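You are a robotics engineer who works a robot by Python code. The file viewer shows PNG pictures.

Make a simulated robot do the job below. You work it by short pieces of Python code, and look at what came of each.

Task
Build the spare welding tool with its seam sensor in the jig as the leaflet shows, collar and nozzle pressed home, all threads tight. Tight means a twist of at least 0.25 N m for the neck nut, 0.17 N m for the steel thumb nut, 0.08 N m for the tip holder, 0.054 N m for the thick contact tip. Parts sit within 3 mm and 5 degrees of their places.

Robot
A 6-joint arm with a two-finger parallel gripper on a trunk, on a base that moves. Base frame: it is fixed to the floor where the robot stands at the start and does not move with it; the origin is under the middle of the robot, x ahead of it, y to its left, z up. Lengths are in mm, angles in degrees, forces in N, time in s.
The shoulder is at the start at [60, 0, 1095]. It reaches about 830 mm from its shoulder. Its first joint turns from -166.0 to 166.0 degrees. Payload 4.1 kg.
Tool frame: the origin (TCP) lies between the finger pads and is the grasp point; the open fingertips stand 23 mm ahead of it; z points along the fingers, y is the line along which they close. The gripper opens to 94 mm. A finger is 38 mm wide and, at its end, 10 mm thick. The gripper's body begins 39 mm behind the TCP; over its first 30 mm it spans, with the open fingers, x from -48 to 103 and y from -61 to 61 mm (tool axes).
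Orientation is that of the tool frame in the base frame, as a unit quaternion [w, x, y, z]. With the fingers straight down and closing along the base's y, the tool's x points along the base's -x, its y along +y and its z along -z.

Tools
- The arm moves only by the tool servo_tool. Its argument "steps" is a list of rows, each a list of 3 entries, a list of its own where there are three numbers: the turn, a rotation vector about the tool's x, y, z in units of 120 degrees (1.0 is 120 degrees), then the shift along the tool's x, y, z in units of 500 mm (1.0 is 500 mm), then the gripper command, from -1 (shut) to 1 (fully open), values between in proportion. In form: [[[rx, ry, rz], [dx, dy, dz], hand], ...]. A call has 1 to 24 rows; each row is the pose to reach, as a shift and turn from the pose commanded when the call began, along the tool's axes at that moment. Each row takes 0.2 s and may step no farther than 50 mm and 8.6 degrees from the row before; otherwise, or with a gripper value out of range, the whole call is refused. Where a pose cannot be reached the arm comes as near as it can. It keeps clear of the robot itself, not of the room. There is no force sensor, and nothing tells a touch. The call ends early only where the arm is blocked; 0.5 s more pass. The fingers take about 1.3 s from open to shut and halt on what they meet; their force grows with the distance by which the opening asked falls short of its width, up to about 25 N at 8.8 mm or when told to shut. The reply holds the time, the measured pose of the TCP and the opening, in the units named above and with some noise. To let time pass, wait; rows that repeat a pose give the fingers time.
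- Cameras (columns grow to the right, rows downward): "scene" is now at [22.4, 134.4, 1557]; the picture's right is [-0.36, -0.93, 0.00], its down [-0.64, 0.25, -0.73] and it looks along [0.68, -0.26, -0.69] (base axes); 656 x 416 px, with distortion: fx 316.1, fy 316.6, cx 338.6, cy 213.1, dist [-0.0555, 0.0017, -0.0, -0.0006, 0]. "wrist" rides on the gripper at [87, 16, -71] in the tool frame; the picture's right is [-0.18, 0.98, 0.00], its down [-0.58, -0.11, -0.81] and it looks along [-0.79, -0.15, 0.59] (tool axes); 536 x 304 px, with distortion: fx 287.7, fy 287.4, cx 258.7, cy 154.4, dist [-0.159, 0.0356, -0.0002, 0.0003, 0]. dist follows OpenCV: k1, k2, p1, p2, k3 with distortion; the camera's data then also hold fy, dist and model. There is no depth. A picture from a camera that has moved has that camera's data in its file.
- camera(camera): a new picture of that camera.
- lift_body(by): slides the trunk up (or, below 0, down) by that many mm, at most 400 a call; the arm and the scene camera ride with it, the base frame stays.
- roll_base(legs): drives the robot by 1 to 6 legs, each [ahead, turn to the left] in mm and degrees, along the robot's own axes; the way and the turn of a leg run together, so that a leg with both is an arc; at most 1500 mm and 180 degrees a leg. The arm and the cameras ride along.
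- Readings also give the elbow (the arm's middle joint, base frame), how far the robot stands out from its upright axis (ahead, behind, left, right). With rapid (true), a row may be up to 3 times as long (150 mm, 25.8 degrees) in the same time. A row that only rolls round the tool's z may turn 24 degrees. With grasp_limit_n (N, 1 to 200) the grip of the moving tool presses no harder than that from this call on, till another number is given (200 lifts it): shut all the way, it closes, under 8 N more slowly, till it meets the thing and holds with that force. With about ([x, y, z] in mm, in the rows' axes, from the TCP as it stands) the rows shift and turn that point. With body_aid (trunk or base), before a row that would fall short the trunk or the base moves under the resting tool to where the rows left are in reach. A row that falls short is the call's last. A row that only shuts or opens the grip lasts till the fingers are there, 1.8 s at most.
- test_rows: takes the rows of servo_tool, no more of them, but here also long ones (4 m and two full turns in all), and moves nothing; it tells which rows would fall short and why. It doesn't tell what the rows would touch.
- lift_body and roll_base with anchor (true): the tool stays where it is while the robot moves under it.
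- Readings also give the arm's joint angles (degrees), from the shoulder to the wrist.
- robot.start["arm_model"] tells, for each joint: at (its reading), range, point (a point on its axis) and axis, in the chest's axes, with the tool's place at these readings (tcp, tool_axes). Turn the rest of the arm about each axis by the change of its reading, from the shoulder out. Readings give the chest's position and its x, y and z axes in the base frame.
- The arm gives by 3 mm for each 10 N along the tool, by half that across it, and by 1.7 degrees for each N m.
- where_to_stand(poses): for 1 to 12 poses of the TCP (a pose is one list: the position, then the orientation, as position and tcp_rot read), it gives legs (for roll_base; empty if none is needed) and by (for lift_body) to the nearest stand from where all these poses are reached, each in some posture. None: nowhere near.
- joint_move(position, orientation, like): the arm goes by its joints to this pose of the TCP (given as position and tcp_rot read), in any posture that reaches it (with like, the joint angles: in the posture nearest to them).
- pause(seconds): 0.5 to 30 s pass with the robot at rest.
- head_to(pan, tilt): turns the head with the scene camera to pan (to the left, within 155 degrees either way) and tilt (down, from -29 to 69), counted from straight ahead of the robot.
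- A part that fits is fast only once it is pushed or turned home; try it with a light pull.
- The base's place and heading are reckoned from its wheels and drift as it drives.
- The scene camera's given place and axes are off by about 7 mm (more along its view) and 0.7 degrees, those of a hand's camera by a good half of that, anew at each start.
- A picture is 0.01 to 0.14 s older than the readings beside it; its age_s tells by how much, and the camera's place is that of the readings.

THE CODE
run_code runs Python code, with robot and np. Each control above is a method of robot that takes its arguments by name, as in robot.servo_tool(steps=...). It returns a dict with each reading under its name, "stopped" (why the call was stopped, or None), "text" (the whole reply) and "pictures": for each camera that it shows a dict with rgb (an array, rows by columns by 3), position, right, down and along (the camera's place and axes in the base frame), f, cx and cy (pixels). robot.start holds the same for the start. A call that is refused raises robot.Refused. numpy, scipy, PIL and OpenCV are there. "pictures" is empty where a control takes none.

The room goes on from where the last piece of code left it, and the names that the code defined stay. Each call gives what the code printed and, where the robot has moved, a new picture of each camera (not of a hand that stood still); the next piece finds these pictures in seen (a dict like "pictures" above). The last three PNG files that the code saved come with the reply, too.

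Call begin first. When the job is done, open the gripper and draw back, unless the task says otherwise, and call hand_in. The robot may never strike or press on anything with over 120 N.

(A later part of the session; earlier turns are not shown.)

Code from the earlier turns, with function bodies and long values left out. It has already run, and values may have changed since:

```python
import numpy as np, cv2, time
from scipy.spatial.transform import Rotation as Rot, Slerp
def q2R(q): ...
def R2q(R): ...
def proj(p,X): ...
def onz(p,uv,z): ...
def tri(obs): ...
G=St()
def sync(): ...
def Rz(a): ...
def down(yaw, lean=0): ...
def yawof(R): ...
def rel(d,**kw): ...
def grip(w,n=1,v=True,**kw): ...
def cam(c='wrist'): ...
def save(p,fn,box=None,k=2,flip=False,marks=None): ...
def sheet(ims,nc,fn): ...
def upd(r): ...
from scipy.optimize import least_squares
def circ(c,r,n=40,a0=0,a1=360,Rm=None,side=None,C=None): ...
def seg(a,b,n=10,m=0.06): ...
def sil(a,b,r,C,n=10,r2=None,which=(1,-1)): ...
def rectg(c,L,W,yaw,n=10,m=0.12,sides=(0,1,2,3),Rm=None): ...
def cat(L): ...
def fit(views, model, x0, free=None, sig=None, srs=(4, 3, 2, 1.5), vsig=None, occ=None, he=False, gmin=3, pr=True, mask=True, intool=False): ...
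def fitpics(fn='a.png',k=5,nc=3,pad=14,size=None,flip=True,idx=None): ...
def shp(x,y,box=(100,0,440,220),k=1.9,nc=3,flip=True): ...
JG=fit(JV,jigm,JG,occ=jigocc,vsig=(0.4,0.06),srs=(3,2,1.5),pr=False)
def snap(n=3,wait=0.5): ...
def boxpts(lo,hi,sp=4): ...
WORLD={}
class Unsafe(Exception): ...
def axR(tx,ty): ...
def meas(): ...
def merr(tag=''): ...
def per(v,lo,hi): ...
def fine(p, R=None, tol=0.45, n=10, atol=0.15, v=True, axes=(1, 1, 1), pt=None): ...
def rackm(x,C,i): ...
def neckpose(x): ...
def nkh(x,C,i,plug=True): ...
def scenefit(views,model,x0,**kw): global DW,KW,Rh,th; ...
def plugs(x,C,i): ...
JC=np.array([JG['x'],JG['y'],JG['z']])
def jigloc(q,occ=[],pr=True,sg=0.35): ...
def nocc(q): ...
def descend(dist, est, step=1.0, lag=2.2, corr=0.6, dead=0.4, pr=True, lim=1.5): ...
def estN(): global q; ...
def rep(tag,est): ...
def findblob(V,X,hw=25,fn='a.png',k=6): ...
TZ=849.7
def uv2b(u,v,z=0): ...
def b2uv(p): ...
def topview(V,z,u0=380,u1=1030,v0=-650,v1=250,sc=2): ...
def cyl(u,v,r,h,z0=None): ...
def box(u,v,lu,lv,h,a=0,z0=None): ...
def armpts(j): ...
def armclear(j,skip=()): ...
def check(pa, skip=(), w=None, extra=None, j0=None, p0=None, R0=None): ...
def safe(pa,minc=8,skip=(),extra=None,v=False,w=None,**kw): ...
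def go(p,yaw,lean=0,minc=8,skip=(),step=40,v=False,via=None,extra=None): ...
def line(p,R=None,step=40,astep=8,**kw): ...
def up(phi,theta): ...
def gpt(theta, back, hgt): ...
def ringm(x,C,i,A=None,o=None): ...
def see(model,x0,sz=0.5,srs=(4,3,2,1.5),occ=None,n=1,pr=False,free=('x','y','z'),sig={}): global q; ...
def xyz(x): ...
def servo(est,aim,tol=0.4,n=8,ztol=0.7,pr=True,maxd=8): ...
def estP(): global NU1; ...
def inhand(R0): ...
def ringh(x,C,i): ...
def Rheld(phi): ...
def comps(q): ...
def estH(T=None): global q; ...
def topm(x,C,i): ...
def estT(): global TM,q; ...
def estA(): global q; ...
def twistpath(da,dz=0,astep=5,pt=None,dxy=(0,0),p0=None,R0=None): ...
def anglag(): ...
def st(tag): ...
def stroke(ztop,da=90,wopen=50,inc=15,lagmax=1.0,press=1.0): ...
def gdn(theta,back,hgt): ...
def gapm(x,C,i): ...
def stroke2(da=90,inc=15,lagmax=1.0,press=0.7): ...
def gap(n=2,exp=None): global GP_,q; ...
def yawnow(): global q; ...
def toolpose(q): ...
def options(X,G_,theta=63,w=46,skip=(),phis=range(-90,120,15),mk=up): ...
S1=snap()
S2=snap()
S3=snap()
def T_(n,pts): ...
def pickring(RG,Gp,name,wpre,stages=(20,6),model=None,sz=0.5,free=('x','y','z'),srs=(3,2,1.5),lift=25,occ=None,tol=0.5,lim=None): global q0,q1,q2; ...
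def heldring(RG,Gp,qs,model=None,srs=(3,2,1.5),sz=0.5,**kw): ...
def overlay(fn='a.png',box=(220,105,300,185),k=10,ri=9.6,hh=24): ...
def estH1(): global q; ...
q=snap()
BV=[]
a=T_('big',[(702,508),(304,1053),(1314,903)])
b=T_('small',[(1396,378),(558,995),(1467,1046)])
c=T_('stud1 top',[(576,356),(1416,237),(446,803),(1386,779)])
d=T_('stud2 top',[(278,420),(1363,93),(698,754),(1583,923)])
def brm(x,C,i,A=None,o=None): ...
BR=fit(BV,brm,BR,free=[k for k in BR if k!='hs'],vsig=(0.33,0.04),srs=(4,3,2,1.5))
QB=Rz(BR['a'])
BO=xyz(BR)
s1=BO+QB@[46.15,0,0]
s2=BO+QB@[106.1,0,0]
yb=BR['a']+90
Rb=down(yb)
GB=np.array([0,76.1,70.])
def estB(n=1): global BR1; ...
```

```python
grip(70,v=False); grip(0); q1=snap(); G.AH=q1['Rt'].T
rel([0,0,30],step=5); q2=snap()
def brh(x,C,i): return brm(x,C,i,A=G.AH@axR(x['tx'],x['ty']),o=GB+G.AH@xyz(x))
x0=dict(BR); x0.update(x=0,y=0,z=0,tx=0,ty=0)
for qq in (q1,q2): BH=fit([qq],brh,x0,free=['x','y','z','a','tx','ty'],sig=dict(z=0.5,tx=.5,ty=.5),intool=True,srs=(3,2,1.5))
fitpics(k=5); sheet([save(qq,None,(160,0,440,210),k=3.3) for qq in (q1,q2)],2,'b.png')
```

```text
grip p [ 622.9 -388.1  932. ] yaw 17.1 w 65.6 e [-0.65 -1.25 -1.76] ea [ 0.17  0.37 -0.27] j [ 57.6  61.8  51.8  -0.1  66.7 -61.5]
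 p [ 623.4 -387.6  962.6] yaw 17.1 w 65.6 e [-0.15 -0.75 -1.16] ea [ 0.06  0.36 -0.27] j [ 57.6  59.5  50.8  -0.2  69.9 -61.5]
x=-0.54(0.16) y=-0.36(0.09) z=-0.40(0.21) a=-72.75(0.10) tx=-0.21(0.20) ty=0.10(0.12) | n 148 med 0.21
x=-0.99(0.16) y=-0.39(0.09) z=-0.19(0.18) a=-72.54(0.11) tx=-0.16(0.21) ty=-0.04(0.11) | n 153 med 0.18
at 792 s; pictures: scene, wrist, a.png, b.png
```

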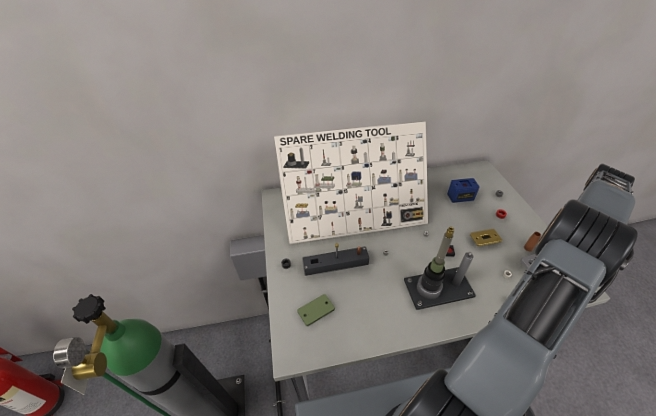

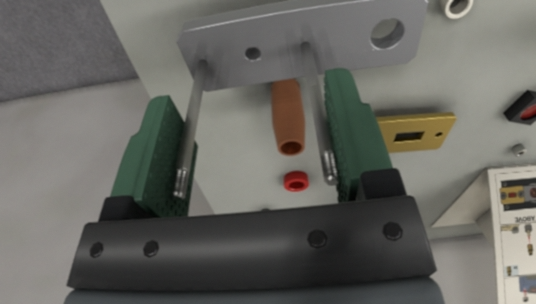

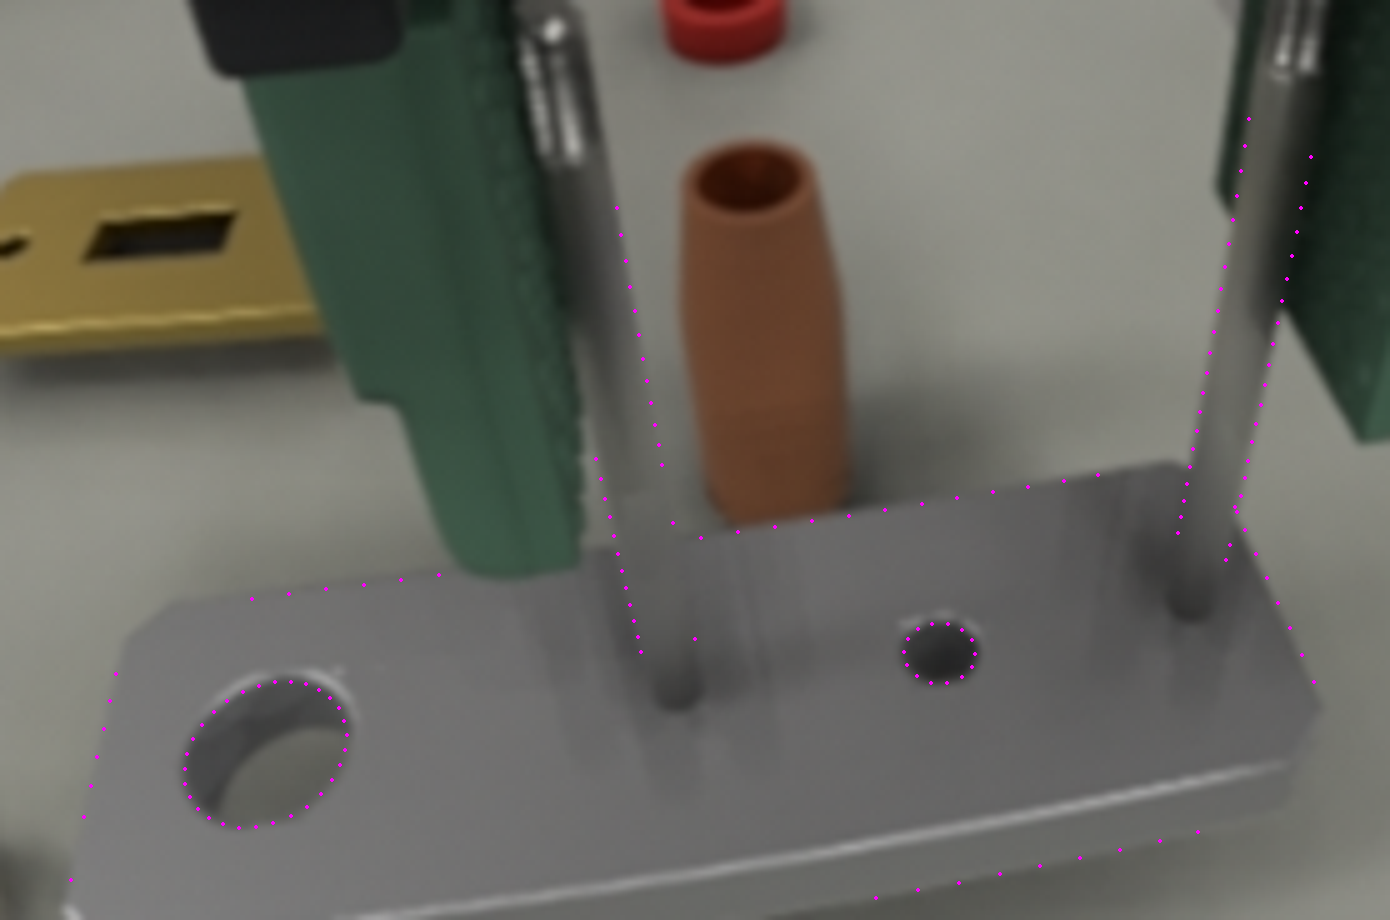

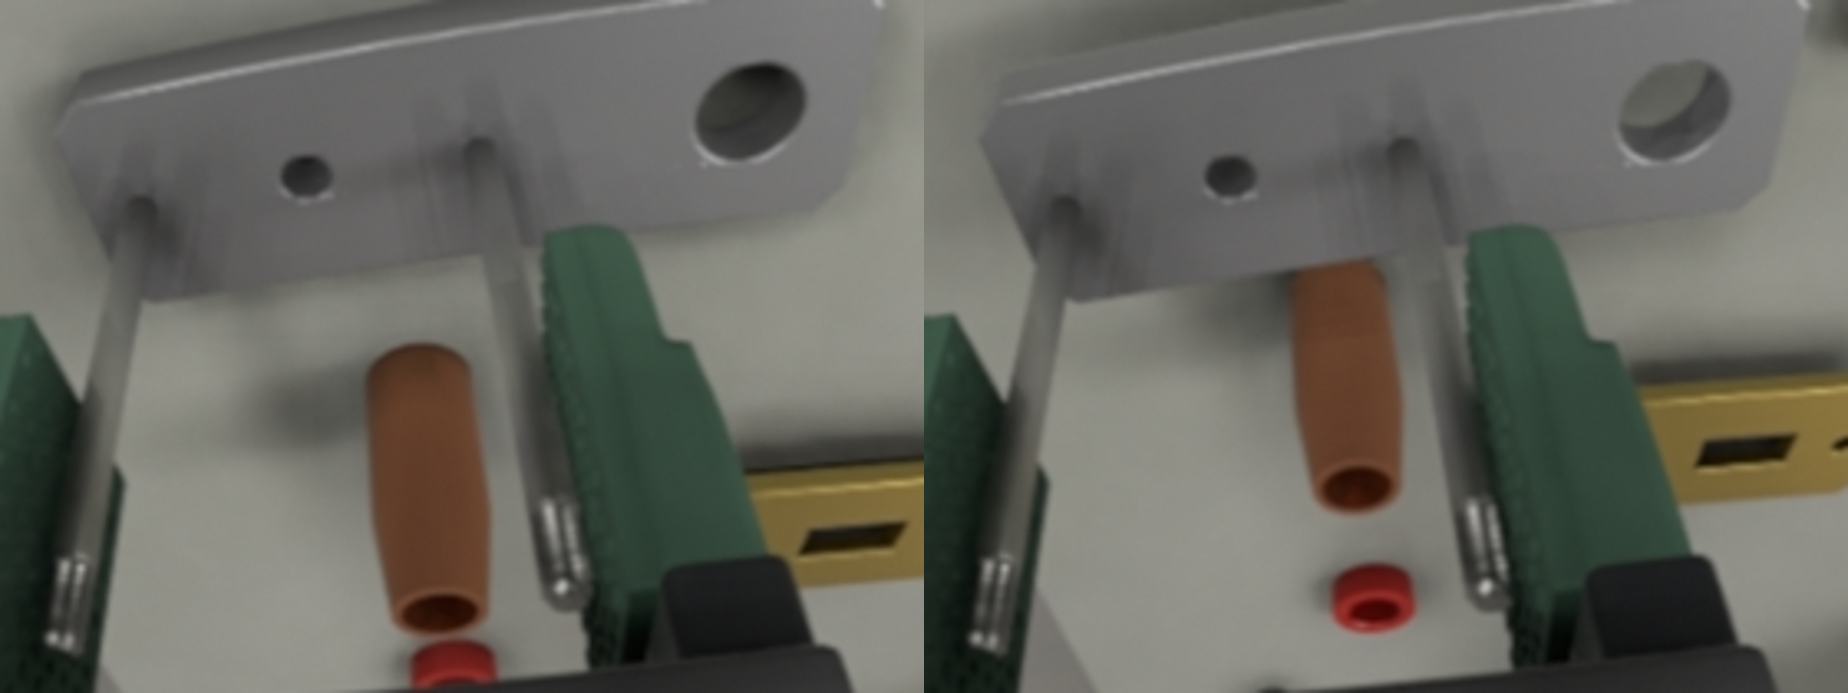

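```python
for k in ('bracket','st1','st2'): del WORLD[k]
HP=GB+G.AH@np.array([-0.75,-0.37,-0.3]); AB=G.AH@axR(-0.1,0.03)@Rz(-72.65)     # bracket axes in tool axes
RBt=Rz(JG['a'])@AB.T; EX=boxpts((-20,-22,-12),(116,22,0))@AB.T+HP
NTOP=np.array([537.4,-38.4,1085.8]); NT1=NTOP.copy()
line([G.cp[0],G.cp[1],1060],v=True,extra=EX); line(uv2b(500,-420,1200),v=True,extra=EX)
line(NTOP+[0,0,40]-RBt@HP,RBt,v=True,extra=EX)
servo(estH,[0,0,40],tol=1,ztol=2,pr=False); rel([0,0,-22],step=6,v=False); e=servo(estH,[0,0,17],tol=0.6,ztol=1.5,pr=False); print(e,Rot.from_matrix(q['Rt']@RBt.T).as_rotvec(degrees=True))
ok=descend(23,estH1,step=3,pr=False); e=servo(estH,[0,0,-7],tol=0.55,ztol=1,pr=False); print(e,Rot.from_matrix(q['Rt']@RBt.T).as_rotvec(degrees=True))
q=snap(); c=q['P']+q['Rt']@HP; box_=(355,5,425,75)
sheet([save(q,None,box_,k=12,flip=True,marks=proj(q,np.r_[circ(NTOP,5.4,24)[0],circ(NTOP-[0,0,7],7,30)[0],circ(c,9.2,40)[0]])),save(q,None,box_,k=12,flip=True)],2,'a.png')
```

```text
clr (29.2, 'nozzle', 0) (154.1, 'neck/arm') p [ 622.9 -388.5 1057.7] yaw 17.1 w 65.6 e [-0.65 -1.65 -2.3 ] ea [ 0.06  0.36 -0.27] j [ 57.6  55.3  42.3  -0.2  82.6 -61.6]
clr (80.6, 'nozzle', 0) (174.5, 'neck/arm') p [ 585.4 -293.7 1198.6] yaw 17.1 w 65.6 e [ 1.52 -1.31 -1.4 ] ea [ 0.06  0.36 -0.27] j [ 52.9  29.9  61.5  -0.2  88.8 -56.9]
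clr (25.8, 'neck', 19) (237.4, 'neck/arm') p [ 555.8 -111.8 1192.7] yaw 13.2 w 65.6 e [-0.22  0.69 -2.94] ea [ 0.24  0.17 -0.02] j [ 35.6   5.9  95.6   0.2  79.2 -35.7]
[-0.38 -0.28  1.09] [ 0.23  0.22 -0.04]
[-0.12  0.35  0.12] [0.19 0.21 0.02]
at 810 s; pictures: scene, wrist, a.png
```

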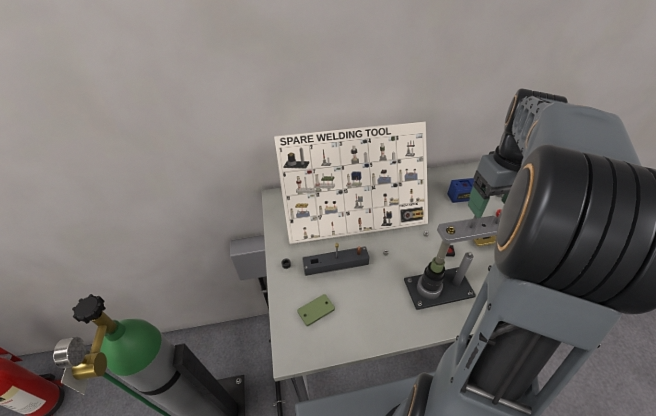

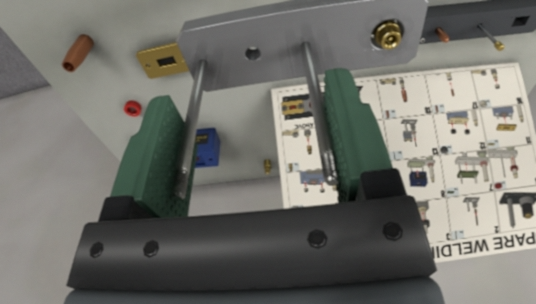

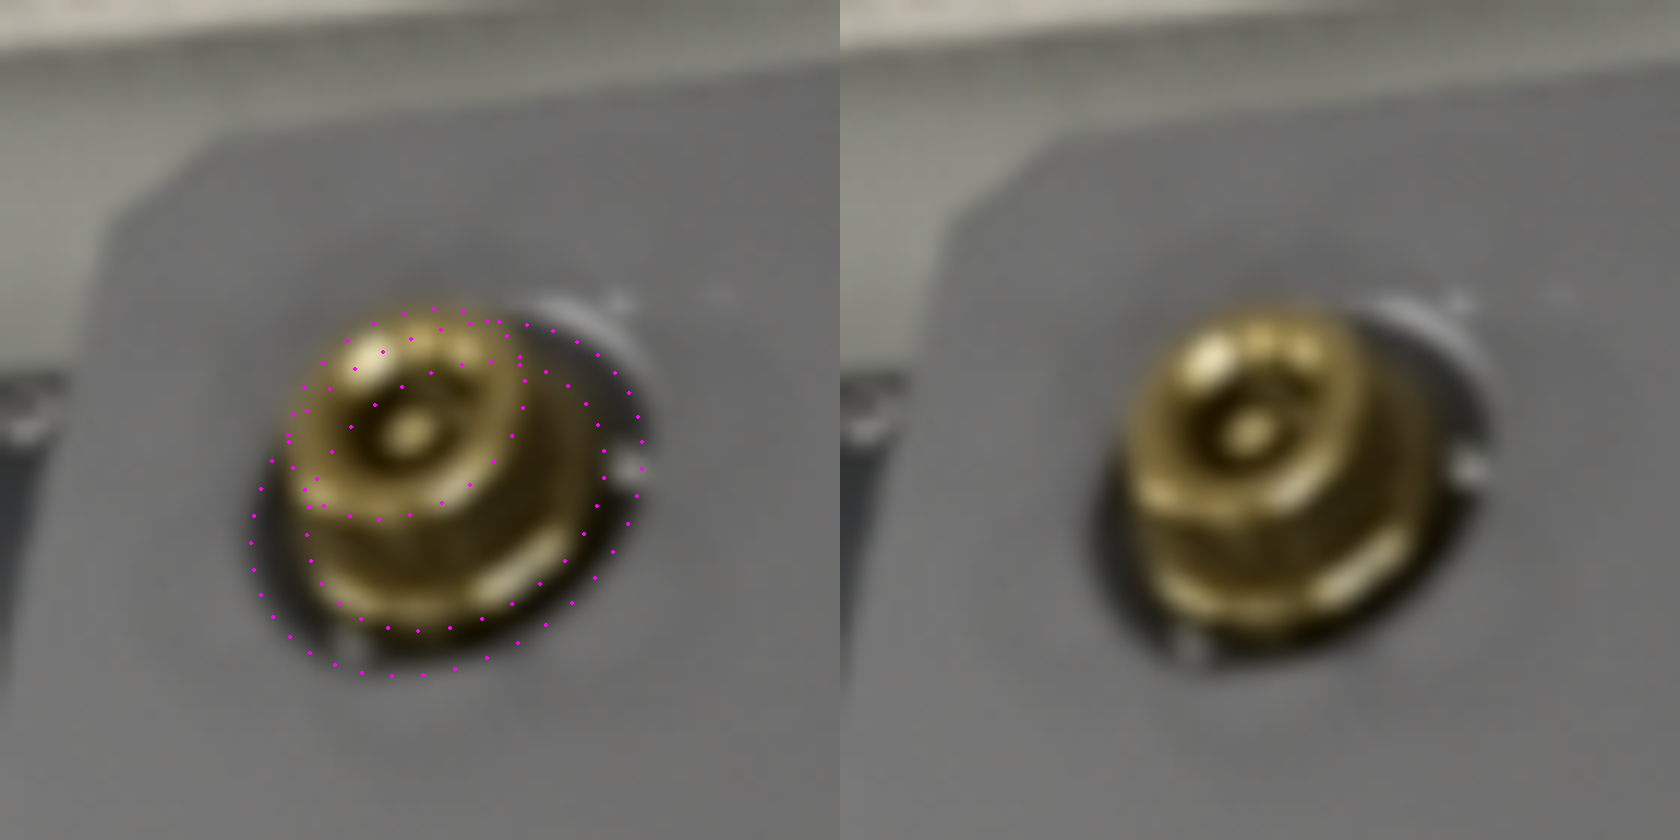

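```python
ok=descend(12,estH1,step=1.0,lag=2.0,dead=0.5); print(anglag())
```

```text
e [ 0.13  0.23 -7.28] lag 0.59 cmd [ 0.  0. -1.] w 65.6
  e [-0.14 -0.25 -9.15] lag -0.28 cmd [ 0.  0. -2.] w 65.6
  e [  0.22   0.87 -10.14] lag -0.26 cmd [ 0.  0. -3.] w 65.6
  e [  0.02   0.56 -11.25] lag -0.37 cmd [ 0.   -0.52 -4.  ] w 65.6
  e [ -0.23  -0.37 -12.38] lag -0.50 cmd [ 0.   -0.86 -5.  ] w 65.6
  e [  0.36  -0.03 -12.64] lag 0.24 cmd [ 0.   -0.86 -6.  ] w 65.6
  e [  0.48  -0.24 -13.46] lag 0.42 cmd [ 0.   -0.86 -7.  ] w 65.6
  e [  0.5   -0.41 -14.13] lag 0.74 cmd [ 0.   -0.86 -8.  ] w 65.6
  e [  0.14  -0.54 -16.34] lag -0.47 cmd [ 0.   -0.86 -9.  ] w 65.6
  e [  0.44  -0.09 -16.79] lag 0.09 cmd [  0.    -0.53 -10.  ] w 65.6
  e [  0.16  -0.12 -18.6 ] lag -0.73 cmd [  0.    -0.53 -11.  ] w 65.6
  e [ -0.42  -0.15 -19.36] lag -0.48 cmd [  0.    -0.53 -12.  ] w 65.6
[ 0.24  0.18 -0.07]
at 816 s; pictures: scene, wrist
```

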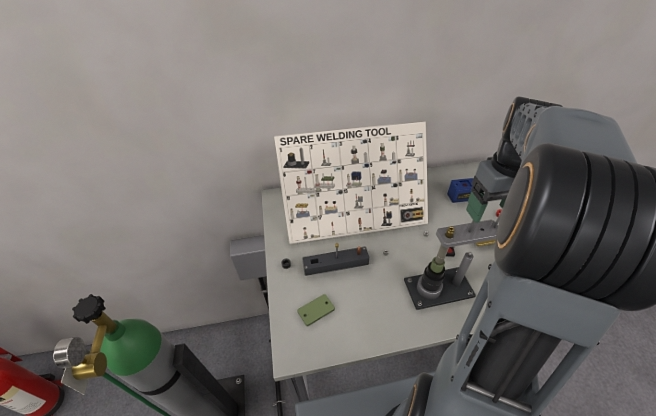

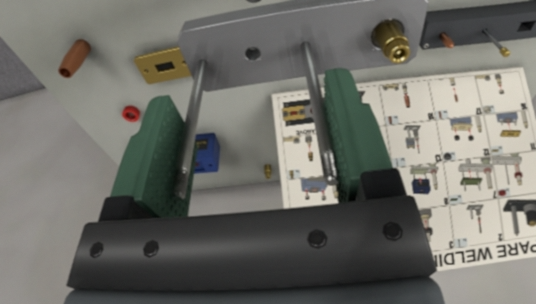

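```python
ok=descend(66,estH1,step=3,lag=3,dead=0.5,lim=2.5,pr=False); print(ok,estH1(),anglag())
PINP=JC*[1,1,0]+Rz(JG['a'])@[76,0,0]+[0,0,985]; HS=HP+AB@[76,0,-12]
q=snap(); print('small hole rel. pin',q['P']+q['Rt']@HS-PINP, Rot.from_matrix(q['Rt']@RBt.T).as_rotvec(degrees=True))
x=fit([q],brh,BH,free=['x','y','z','a','tx','ty'],sig=dict(z=0.5,tx=.5,ty=.5),intool=True,srs=(3,2,1.5)); save(q,'a.png',(160,0,440,120),k=6,flip=True)
```

```text
True [ -0.1    0.43 -86.16] [ 0.18  0.21 -0.  ]
small hole rel. pin [0.13 0.27 2.66] [0.22 0.25 0.03]
x=-1.16(0.17) y=-0.45(0.10) z=0.07(0.20) a=-72.41(0.12) tx=-0.32(0.22) ty=-0.07(0.13) | n 137 med 0.22
at 828 s; pictures: scene, wrist, a.png
```

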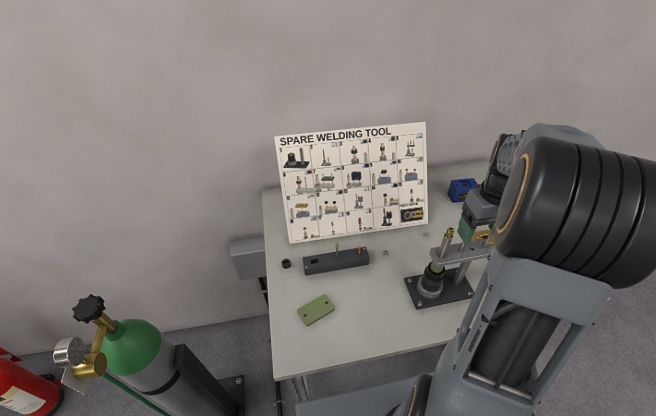

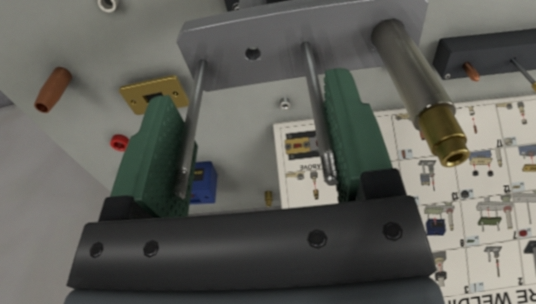

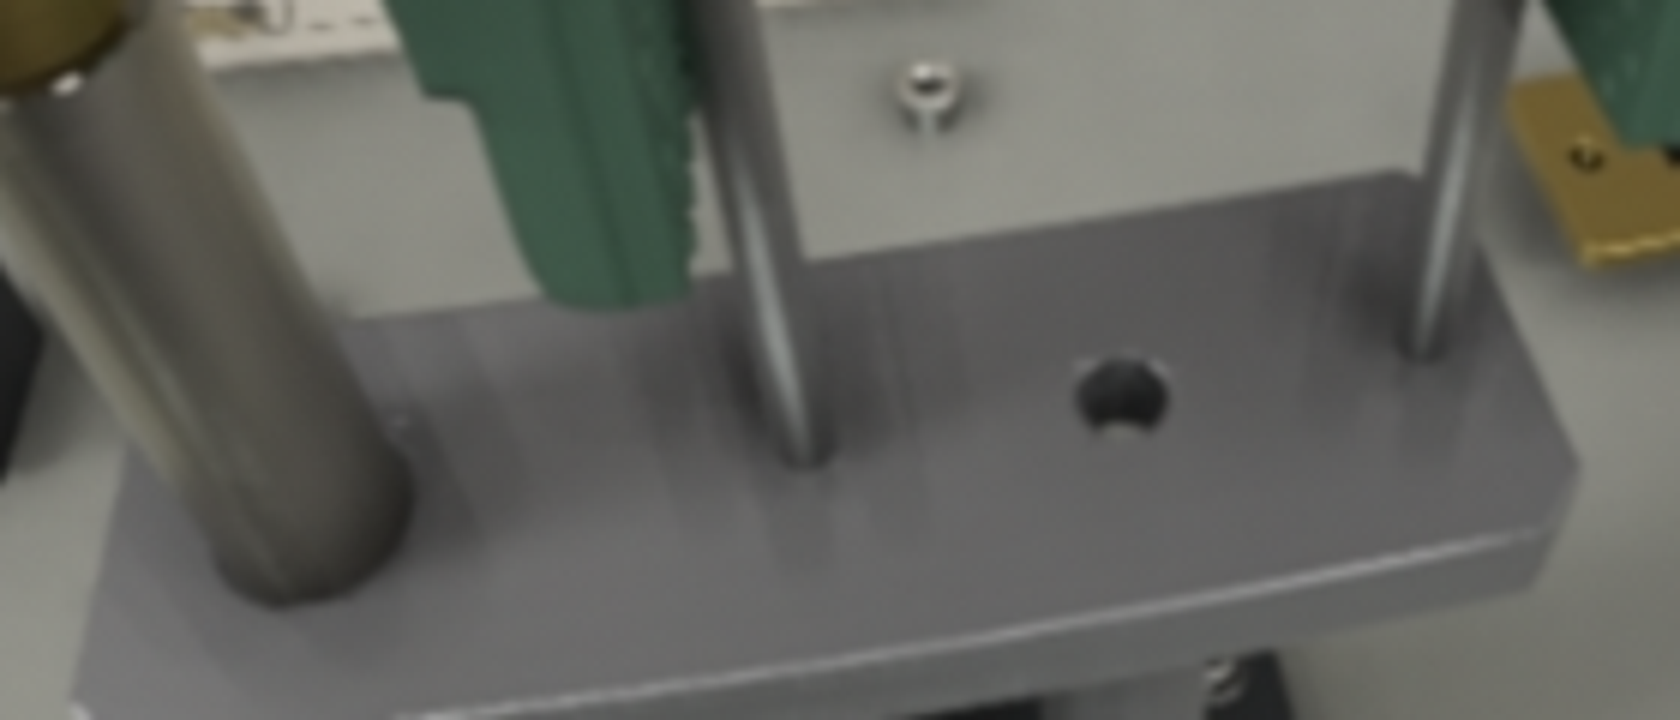

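```python
def estP2():
    global q
    q=snap(1,wait=0); return q['P']+q['Rt']@HS-PINP
ok=descend(17,estP2,step=1.0,lag=2.2,dead=0.5); print(anglag()); q=snap(); save(q,'a.png',(160,0,440,120),k=6,flip=True)
```

```text
e [-0.4   0.85  2.16] lag 0.50 cmd [ 0.  0. -1.] w 65.6
  e [-0.56 -0.22  0.17] lag -0.48 cmd [ 0.   -0.51 -2.  ] w 65.6
  e [-0.64 -0.44  0.2 ] lag 0.54 cmd [ 0.34 -0.51 -3.  ] w 65.6
  e [-0.5   0.6  -1.41] lag -0.06 cmd [ 0.72 -0.51 -4.  ] w 65.6
  e [-0.36 -0.08 -2.46] lag -0.12 cmd [ 1.02 -0.87 -5.  ] w 65.6
  e [-0.24 -0.   -2.64] lag 0.70 cmd [ 1.02 -0.87 -6.  ] w 65.6
  e [ 0.26 -0.2  -4.02] lag 0.32 cmd [ 1.02 -0.87 -7.  ] w 65.6
  e [ 0.43 -0.27 -4.02] lag 1.32 cmd [ 1.02 -0.87 -8.  ] w 65.6
  e [ 0.49 -0.07 -6.19] lag 0.16 cmd [ 1.02 -0.87 -9.  ] w 65.6
  e [ 0.65  0.45 -6.61] lag 0.73 cmd [  1.02  -0.87 -10.  ] w 65.6
  e [ 0.46  0.08 -7.5 ] lag 0.85 cmd [  0.63  -0.87 -11.  ] w 65.6
  e [ 1.2  -0.12 -8.89] lag 0.45 cmd [  0.63  -0.87 -12.  ] w 65.6
  e [ 0.43 -0.27 -9.47] lag 0.88 cmd [ -0.09  -0.87 -13.  ] w 65.6
  e [ 0.48 -0.28 -9.59] lag 1.75 cmd [ -0.09  -0.87 -14.  ] w 65.6
  e [ 0.72 -0.39 -9.57] lag 2.77 cmd [ -0.09  -0.87 -15.  ] w 65.6
  lagging: stop
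[ 0.2   0.08 -0.01]
at 836 s; pictures: scene, wrist, a.png
```

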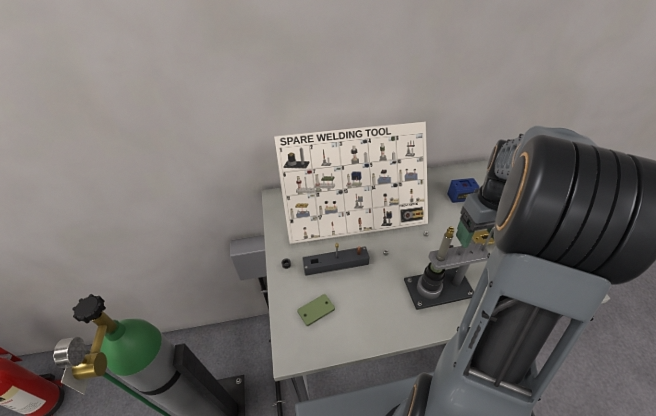

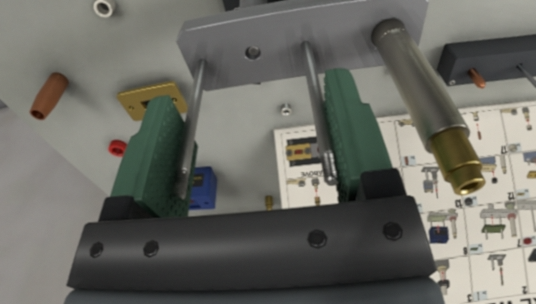

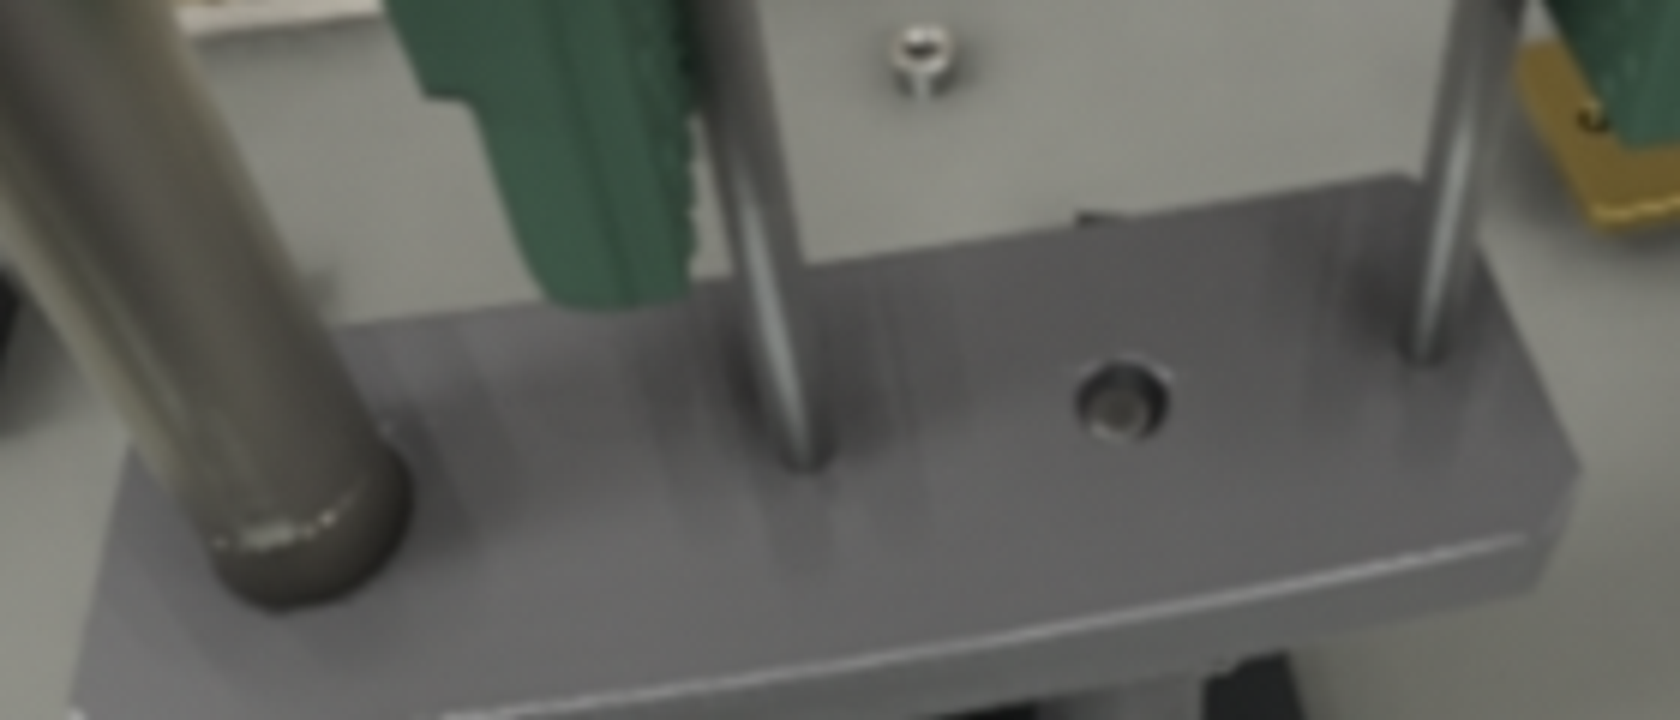

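```python
rel([0,0,2.5],v=False); grip(80,v=False); rel([0,0,60],step=10,v=False)
QJ=Rz(JG['a']); J0=np.array([537.35,-38.35,0]); s1=J0+QJ@[46,0,0]; s2=J0+QJ@[106,0,0]
WORLD.update(st1=('c',s1[0],s1[1],3,980,1075),st2=('c',s2[0],s2[1],3,980,1075),bracket=('b',J0+QJ@[48,0,0]+[0,0,981],QJ,np.array([68,22,6.])))
go(G.cp+[0,0,40],13.4,0)
RC=dict(x=815.6,y=-319.8,z=861.5,r=15,h=12,ri=9.3)
RC=fit([S1,S2,S3,BV[2]],ringm,RC,sig=dict(z=1,r=1),vsig=(0.33,0.04),srs=(2,1.5)); fitpics('a.png',k=8,pad=6,nc=4)
X,e=tri([(BV[3],shp(1436,666,box=(90,0,450,215),k=2.6,nc=2)[1]),(S2,shp(1323,509,box=(0,0,536,304),k=1.8,nc=2)[1]),(S3,shp(362,903,box=(0,0,536,304),k=1.8,nc=2)[1])]); print('gold L',b2uv(X),e)
X,e=tri([(BV[3],shp(1521,721,box=(90,0,450,215),k=2.6,nc=2)[1]),(S2,shp(1466,437,box=(0,0,536,304),k=1.8,nc=2)[1]),(S3,shp(485,849,box=(0,0,536,304),k=1.8,nc=2)[1])]); print('gold R',b2uv(X),e)
WORLD['gold']=box(635,-392,52,86,X[2]-TZ+1)
options(xyz(RC),gpt(63,3.5,9.5),w=42,skip=('red',),phis=range(-50,45,5))
```

```text
x=814.93(0.62) y=-319.01(0.28) z=861.43(0.42) r=14.41(0.11) h=11.76(0.21) ri=9.17(0.15) | n 324 med 0.07
view corr [[ 0.12  0.05 -0.06  0.01  0.    0.01]
 [-0.06 -0.45  0.2  -0.02 -0.   -0.02]
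 [-0.08  0.31 -0.28  0.01  0.01  0.01]
 [ 0.02  0.09  0.14  0.01 -0.01  0.01]]
gold L [ 633.45 -362.15  868.27] [0.33, 0.58, 0.6]
gold R [ 633.35 -422.12  868.77] [0.41, 0.6, 0.63]
-50 [(-1.2, 'gold'), (41.4, 'sensor')] (array([  37.,   70.,   63., -120.,   27.,  -45.]), (-27.6, 'st2/arm'))
-45 [(-2.1, 'gold'), (46.3, 'sensor')] (array([  38.,   69.,   66., -132.,   24.,  -36.]), (-30.6, 'st2/arm'))
-40 [(-2.0, 'gold'), (44.8, 'nozzle')] (array([  40.,   69.,   67., -146.,   22.,  -26.]), (-30.4, 'st2/arm'))
-35 [(-2.0, 'gold'), (37.5, 'nozzle')] (array([  41.,   68.,   68., -162.,   20.,  -14.]), (-25.7, 'st2/arm'))
-25 [(-2.0, 'gold'), (20.8, 'nozzle')] (array([ 44.,  68.,  68., 164.,  20.,  12.]), (-9.1, 'st2/arm'))
-20 [(-2.0, 'gold'), (13.8, 'nozzle')] (array([ 46.,  68.,  67., 148.,  21.,  25.]), (-3.5, 'st2/arm'))
-15 [(1.4, 'gold'), (10.2, 'nozzle')] (array([ 47.,  69.,  66., 134.,  24.,  35.]), (2.0, 'st2/arm'))
-10 [(6.6, 'gold'), (11.6, 'nozzle')] (array([ 48.,  70.,  64., 121.,  26.,  44.]), (7.6, 'st2/arm'))
-5 [(5.9, 'nozzle'), (13.1, 'gold')] (array([ 50.,  71.,  61., 111.,  30.,  51.]), (13.1, 'st2/arm'))
0 [(-0.9, 'nozzle'), (12.0, 'gold')] (array([ 51.,  73.,  57., 102.,  34.,  57.]), (6.8, 'nozzle/arm'))
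5 [(-4.1, 'nozzle'), (10.0, 'gold')] (array([52., 75., 53., 94., 38., 62.]), (1.2, 'nozzle/arm'))
10 [(-6.4, 'nozzle'), (8.5, 'gold')] (array([53., 78., 47., 87., 43., 66.]), (-2.2, 'nozzle/arm'))
15 [(-8.4, 'nozzle'), (10.4, 'gold')] (array([54., 82., 40., 80., 48., 71.]), (-3.4, 'nozzle/arm'))
20 [(-7.9, 'nozzle'), (14.9, 'gold')] (array([54., 87., 28., 74., 54., 77.]), (-2.6, 'nozzle/arm'))
at 840 s; pictures: scene, wrist, a.png
```

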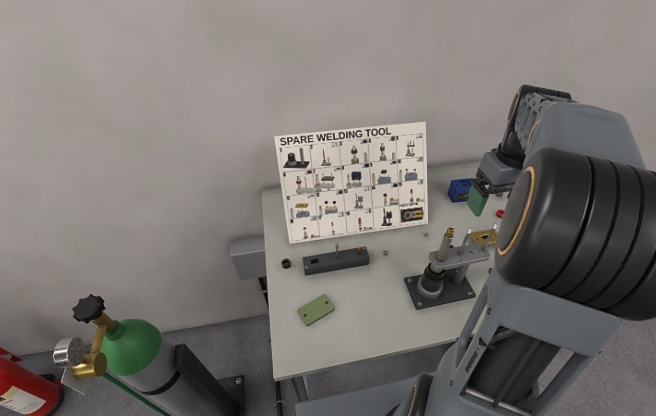

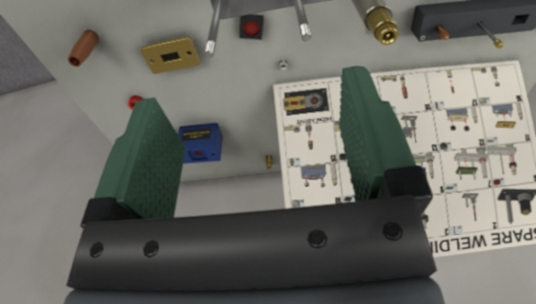

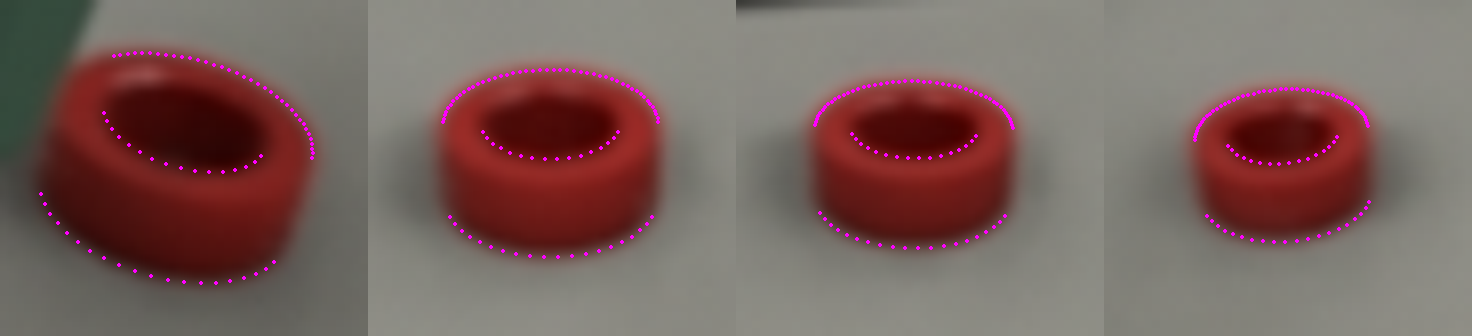

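```python
go(uv2b(470,100,1170),13.4,0,v=True)
ims=[];HV=[]
for pan,tilt in [(-60,62),(-120,62),(150,62),(-155,45)]:
    upd(robot.head_to(pan=pan,tilt=tilt)); h_=cam('scene'); HV.append(h_); ims.append(save(h_,None,k=1.45))
sheet(ims,2,'a.png'); upd(robot.head_to(pan=-12,tilt=50)); print(G.last['text'])
```

```text
clr (48.5, 'neck', 1) (198.0, 'neck/arm') p [ 432.8  203.  1171.8] yaw 13.1 w 79.7 e [-1.12 -3.43  1.8 ] ea [-0.11 -0.01 -0.3 ] j [-19.6 -13.3 119.4  -0.1  73.9  19.5]
t: 856.7
position: [433.0, 203.1, 1171.8]
tcp_rot: [-0.001, -0.114, 0.993, 0.0]
width: 79.7
joint angles: [-19.5, -13.3, 0.0, 119.4, 0.0, 73.9, 19.4]
elbow: [153.1, 22.2, 1406.1]
trunk travel left (down, up): [-525.0, 65.0]
robot x, y, heading: [126.5, 28.4, 13.0]
stands out: [388.0, 263.0, 275.0, 268.0]
chest position: [124.5, 27.8, 1095.0]
chest axes: [[0.9738, 0.2276, 0.0], [-0.2276, 0.9738, -0.0001], [0.0, 0.0001, 1.0]]
head pan, tilt: [-12.0, 50.1]
at 857 s; pictures: scene, wrist, a.png
```

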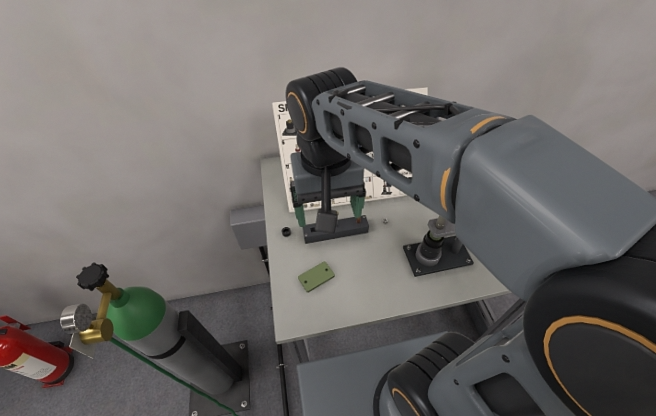

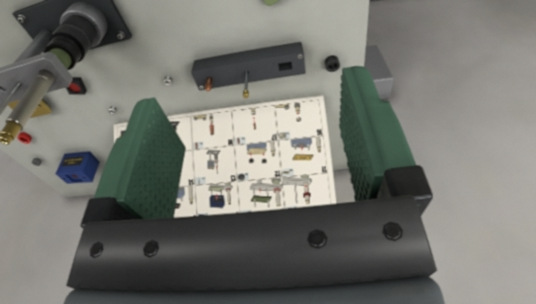

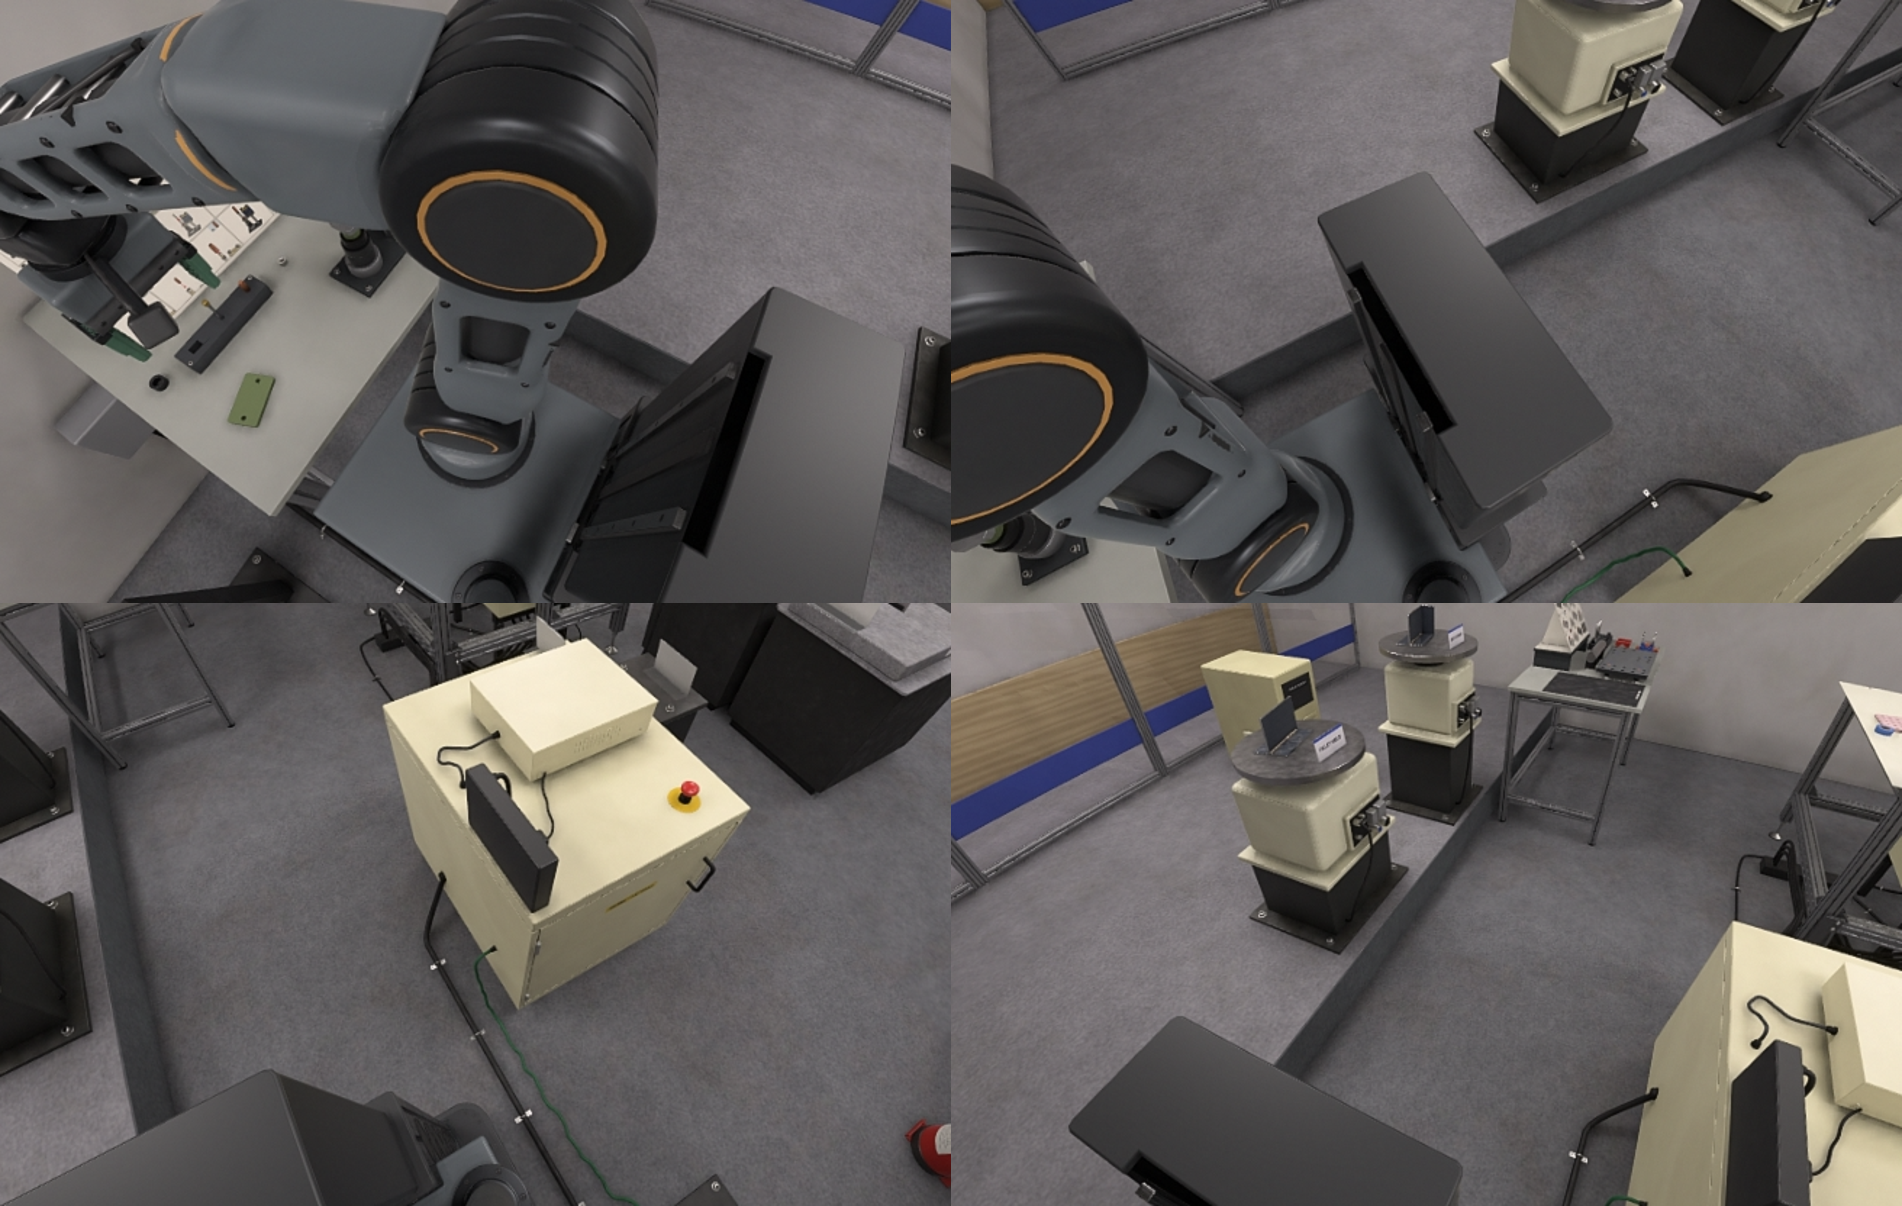

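```python
kw=dict(box=(0,0,656,416),k=1.45,nc=2,flip=False)
for n,xy in [('step foot',(1222,403)),('step foot',(1350,355)),('step foot',(1500,272)),('step foot',(1770,143)),('step foot',(170,1110)),('step foot',(100,780)),('step foot',(1310,1072)),('cab corner',(520,1008)),('cab',(412,855)),('cable',(428,940)),('cable',(522,1115)),('table2 leg',(1592,843))]:
    i,uv=shp(*xy,**kw); print(n,b2uv(onz(HV[i],uv,0)))
for z in (150,250,350): i,uv=shp(480,1108,**kw); print('base rear corner',z,b2uv(onz(HV[i],uv,z))-b2uv([126.5,28.4,0]))
print(b2uv([126.5,28.4,0]))
```

```text
step foot [ 468.48 -661.52    0.  ]
step foot [   6.7  -601.16    0.  ]
step foot [-655.39 -623.76    0.  ]
step foot [-2232.12  -581.47     0.  ]
step foot [-591.6  -630.39    0.  ]
step foot [-2233.61  -633.29     0.  ]
step foot [-482.9  -617.83    0.  ]
cab corner [-323.66  508.24    0.  ]
cab [-1081.47   463.34     0.  ]
cable [-709.68  350.79    0.  ]
cable [-31.9  335.03   0.  ]
table2 leg [-2285.61     2.93     0.  ]
base rear corner 150 [-232.45  231.45  150.  ]
base rear corner 250 [-224.26  229.31  250.  ]
base rear corner 350 [-216.08  227.17  350.  ]
[129.64  -1.76   0.  ]
at 857 s; pictures: none, as the robot has not moved
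```

```python
_upd1=upd
def upd(r):
    r=dict(r); Q,t=G.T
    r['position']=Q@np.array(r['position'])+t; r['tcp_rot']=R2q(Q@q2R(r['tcp_rot'])); r['chest position']=Q@np.array(r['chest position'])+t; r['chest axes']=np.array(r['chest axes'])@Q.T
    return _upd1(r)
def cam(c='wrist'):
    p=dict(robot.camera(camera=c)['pictures'][c]); Q,t=G.T; p['position']=Q@np.array(p['position'])+t
    for k in ('right','down','along'): p[k]=Q@np.array(p[k])
    p['tp']=G.p.copy(); p['tR']=G.R.copy(); p['w']=G.w; return p
def drive(legs):
    r=upd(robot.roll_base(legs=legs)); print(r['robot x, y, heading'],b2uv(r['chest position']),r['stopped']); upd(robot.pause(seconds=1)); sync(); G.chest=(np.array(G.last['chest position']),np.array(G.last['chest axes'])); G.hist=[]; return r
go(uv2b(450,0,1190),13.4,0)
drive([[-120,0]]); drive([[0,15.3],[-550,0]]); drive([[0,-30],[550,0],[0,15]])
upd(robot.head_to(pan=-60,tilt=62)); h_=cam('scene'); save(h_,'a.png',k=2); upd(robot.head_to(pan=0,tilt=50))
```

```text
[4.0, 0.3, 13.1] [   9.42   -0.6  1095.5 ] None
[-480.5, -263.9, 29.0] [-530.06 -147.11 1094.8 ] None
[62.4, -279.7, 13.1] [  -4.07 -287.   1095.7 ] None
at 875 s; pictures: scene, wrist, a.png
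```

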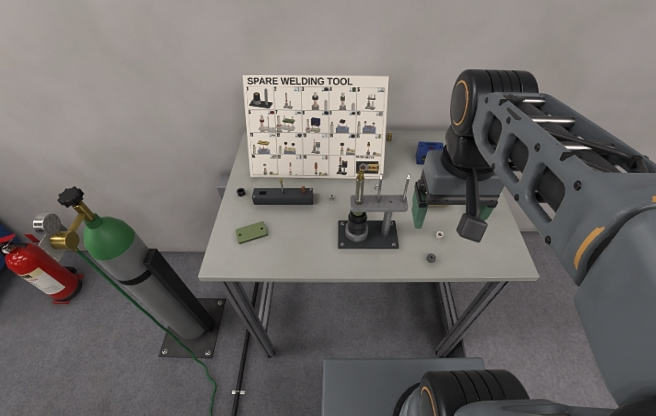

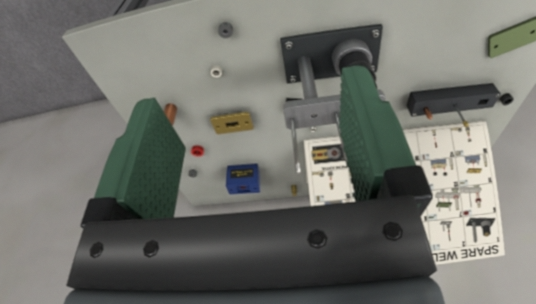

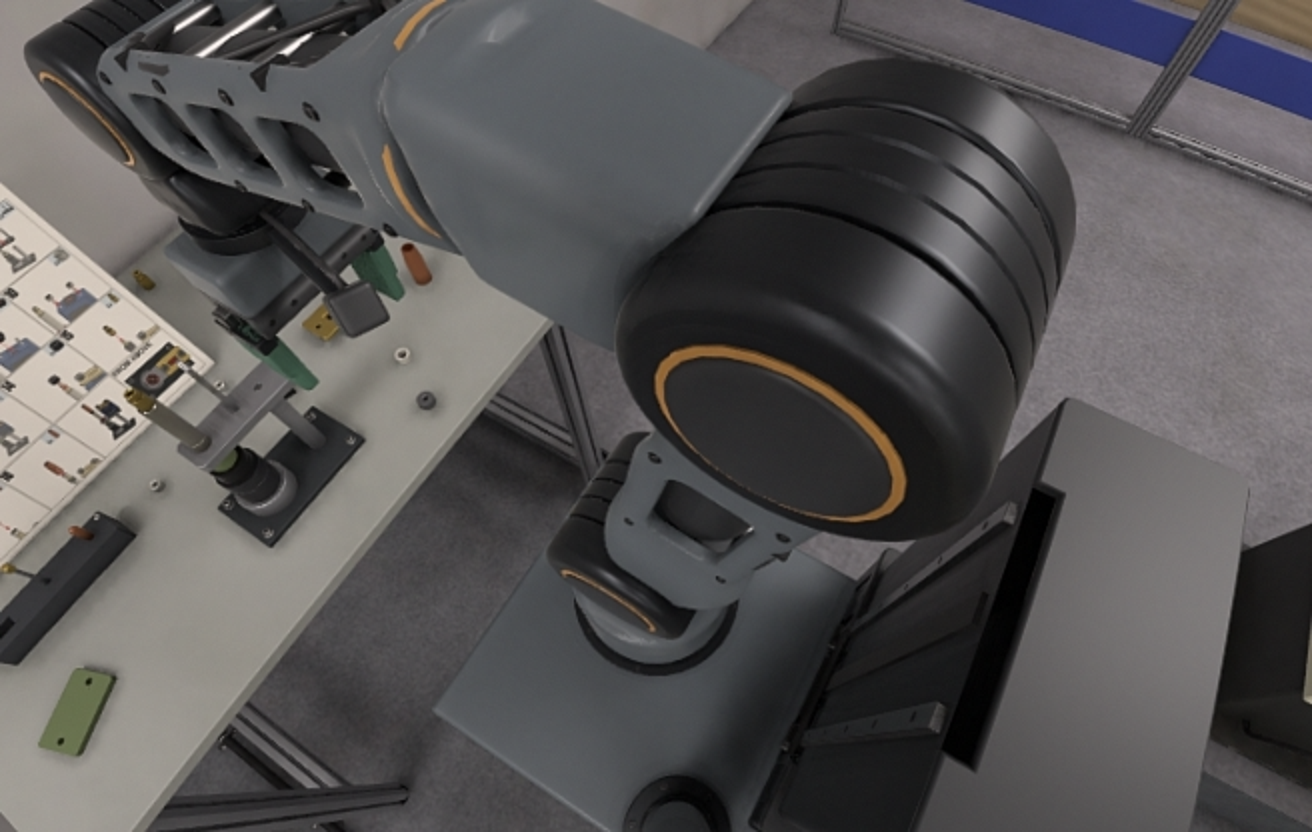

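```python
def applyT(da,t,c):
    # world = Rz(da)(old-c)+c+t
    Q=Rz(da); tt=c-Q@c+t; G.T=(Q@G.T[0],Q@G.T[1]+tt); G.cp=Q@G.cp+tt; G.cR=Q@G.cR; G.chest=(Q@G.chest[0]+tt,G.chest[1]@Q.T); G.hist=[]; upd(robot.pause(seconds=0.5))
def regpts(q,pairs):
    c=JC.copy()
    def f(x): return np.ravel([proj(q,c+Rz(-x[0])@(np.array(X)-c-[x[1],x[2],0]))[0]-uv for X,uv in pairs])
    s_=least_squares(f,np.zeros(3)); print('reg',s_.x,s_.fun); applyT(s_.x[0],np.array([s_.x[1],s_.x[2],0]),c)
q=snap(); PL=lambda a,b:J0+QJ@[30+a*79.4,b*44.5,0]+[0,0,859.7]
regpts(q,[(PL(1,-1),(281,37.5)),(PL(-1,-1),(382,24.5)),(PL(1,1),(286,82.5)),([814.9,-319,861.4],(197,152)),([586.5,-259.8,860.4],(216,73)),([977,-70.2,877.6],(294,194))])
print(b2uv(G.chest[0]),np.degrees(np.arctan2(G.chest[1][0][1],G.chest[1][0][0])))
q=snap(); E=[uv2b(u,v,TZ) for u,v in [(383,v) for v in range(-600,200,40)]]; save(q,'a.png',k=3,marks=proj(q,np.r_[E,rectg(PL(0,0),159,89,JG['a'],10,0)[0]]))
```

```text
reg [-0.03  1.78  8.7 ] [-0.98  1.27  1.09 -0.15  0.91  0.2  -0.11  0.21 -1.   -1.02  0.18 -0.01]
[  -0.28 -278.74 1095.7 ] 13.135903528405498
at 877 s; pictures: scene, wrist, a.png
```

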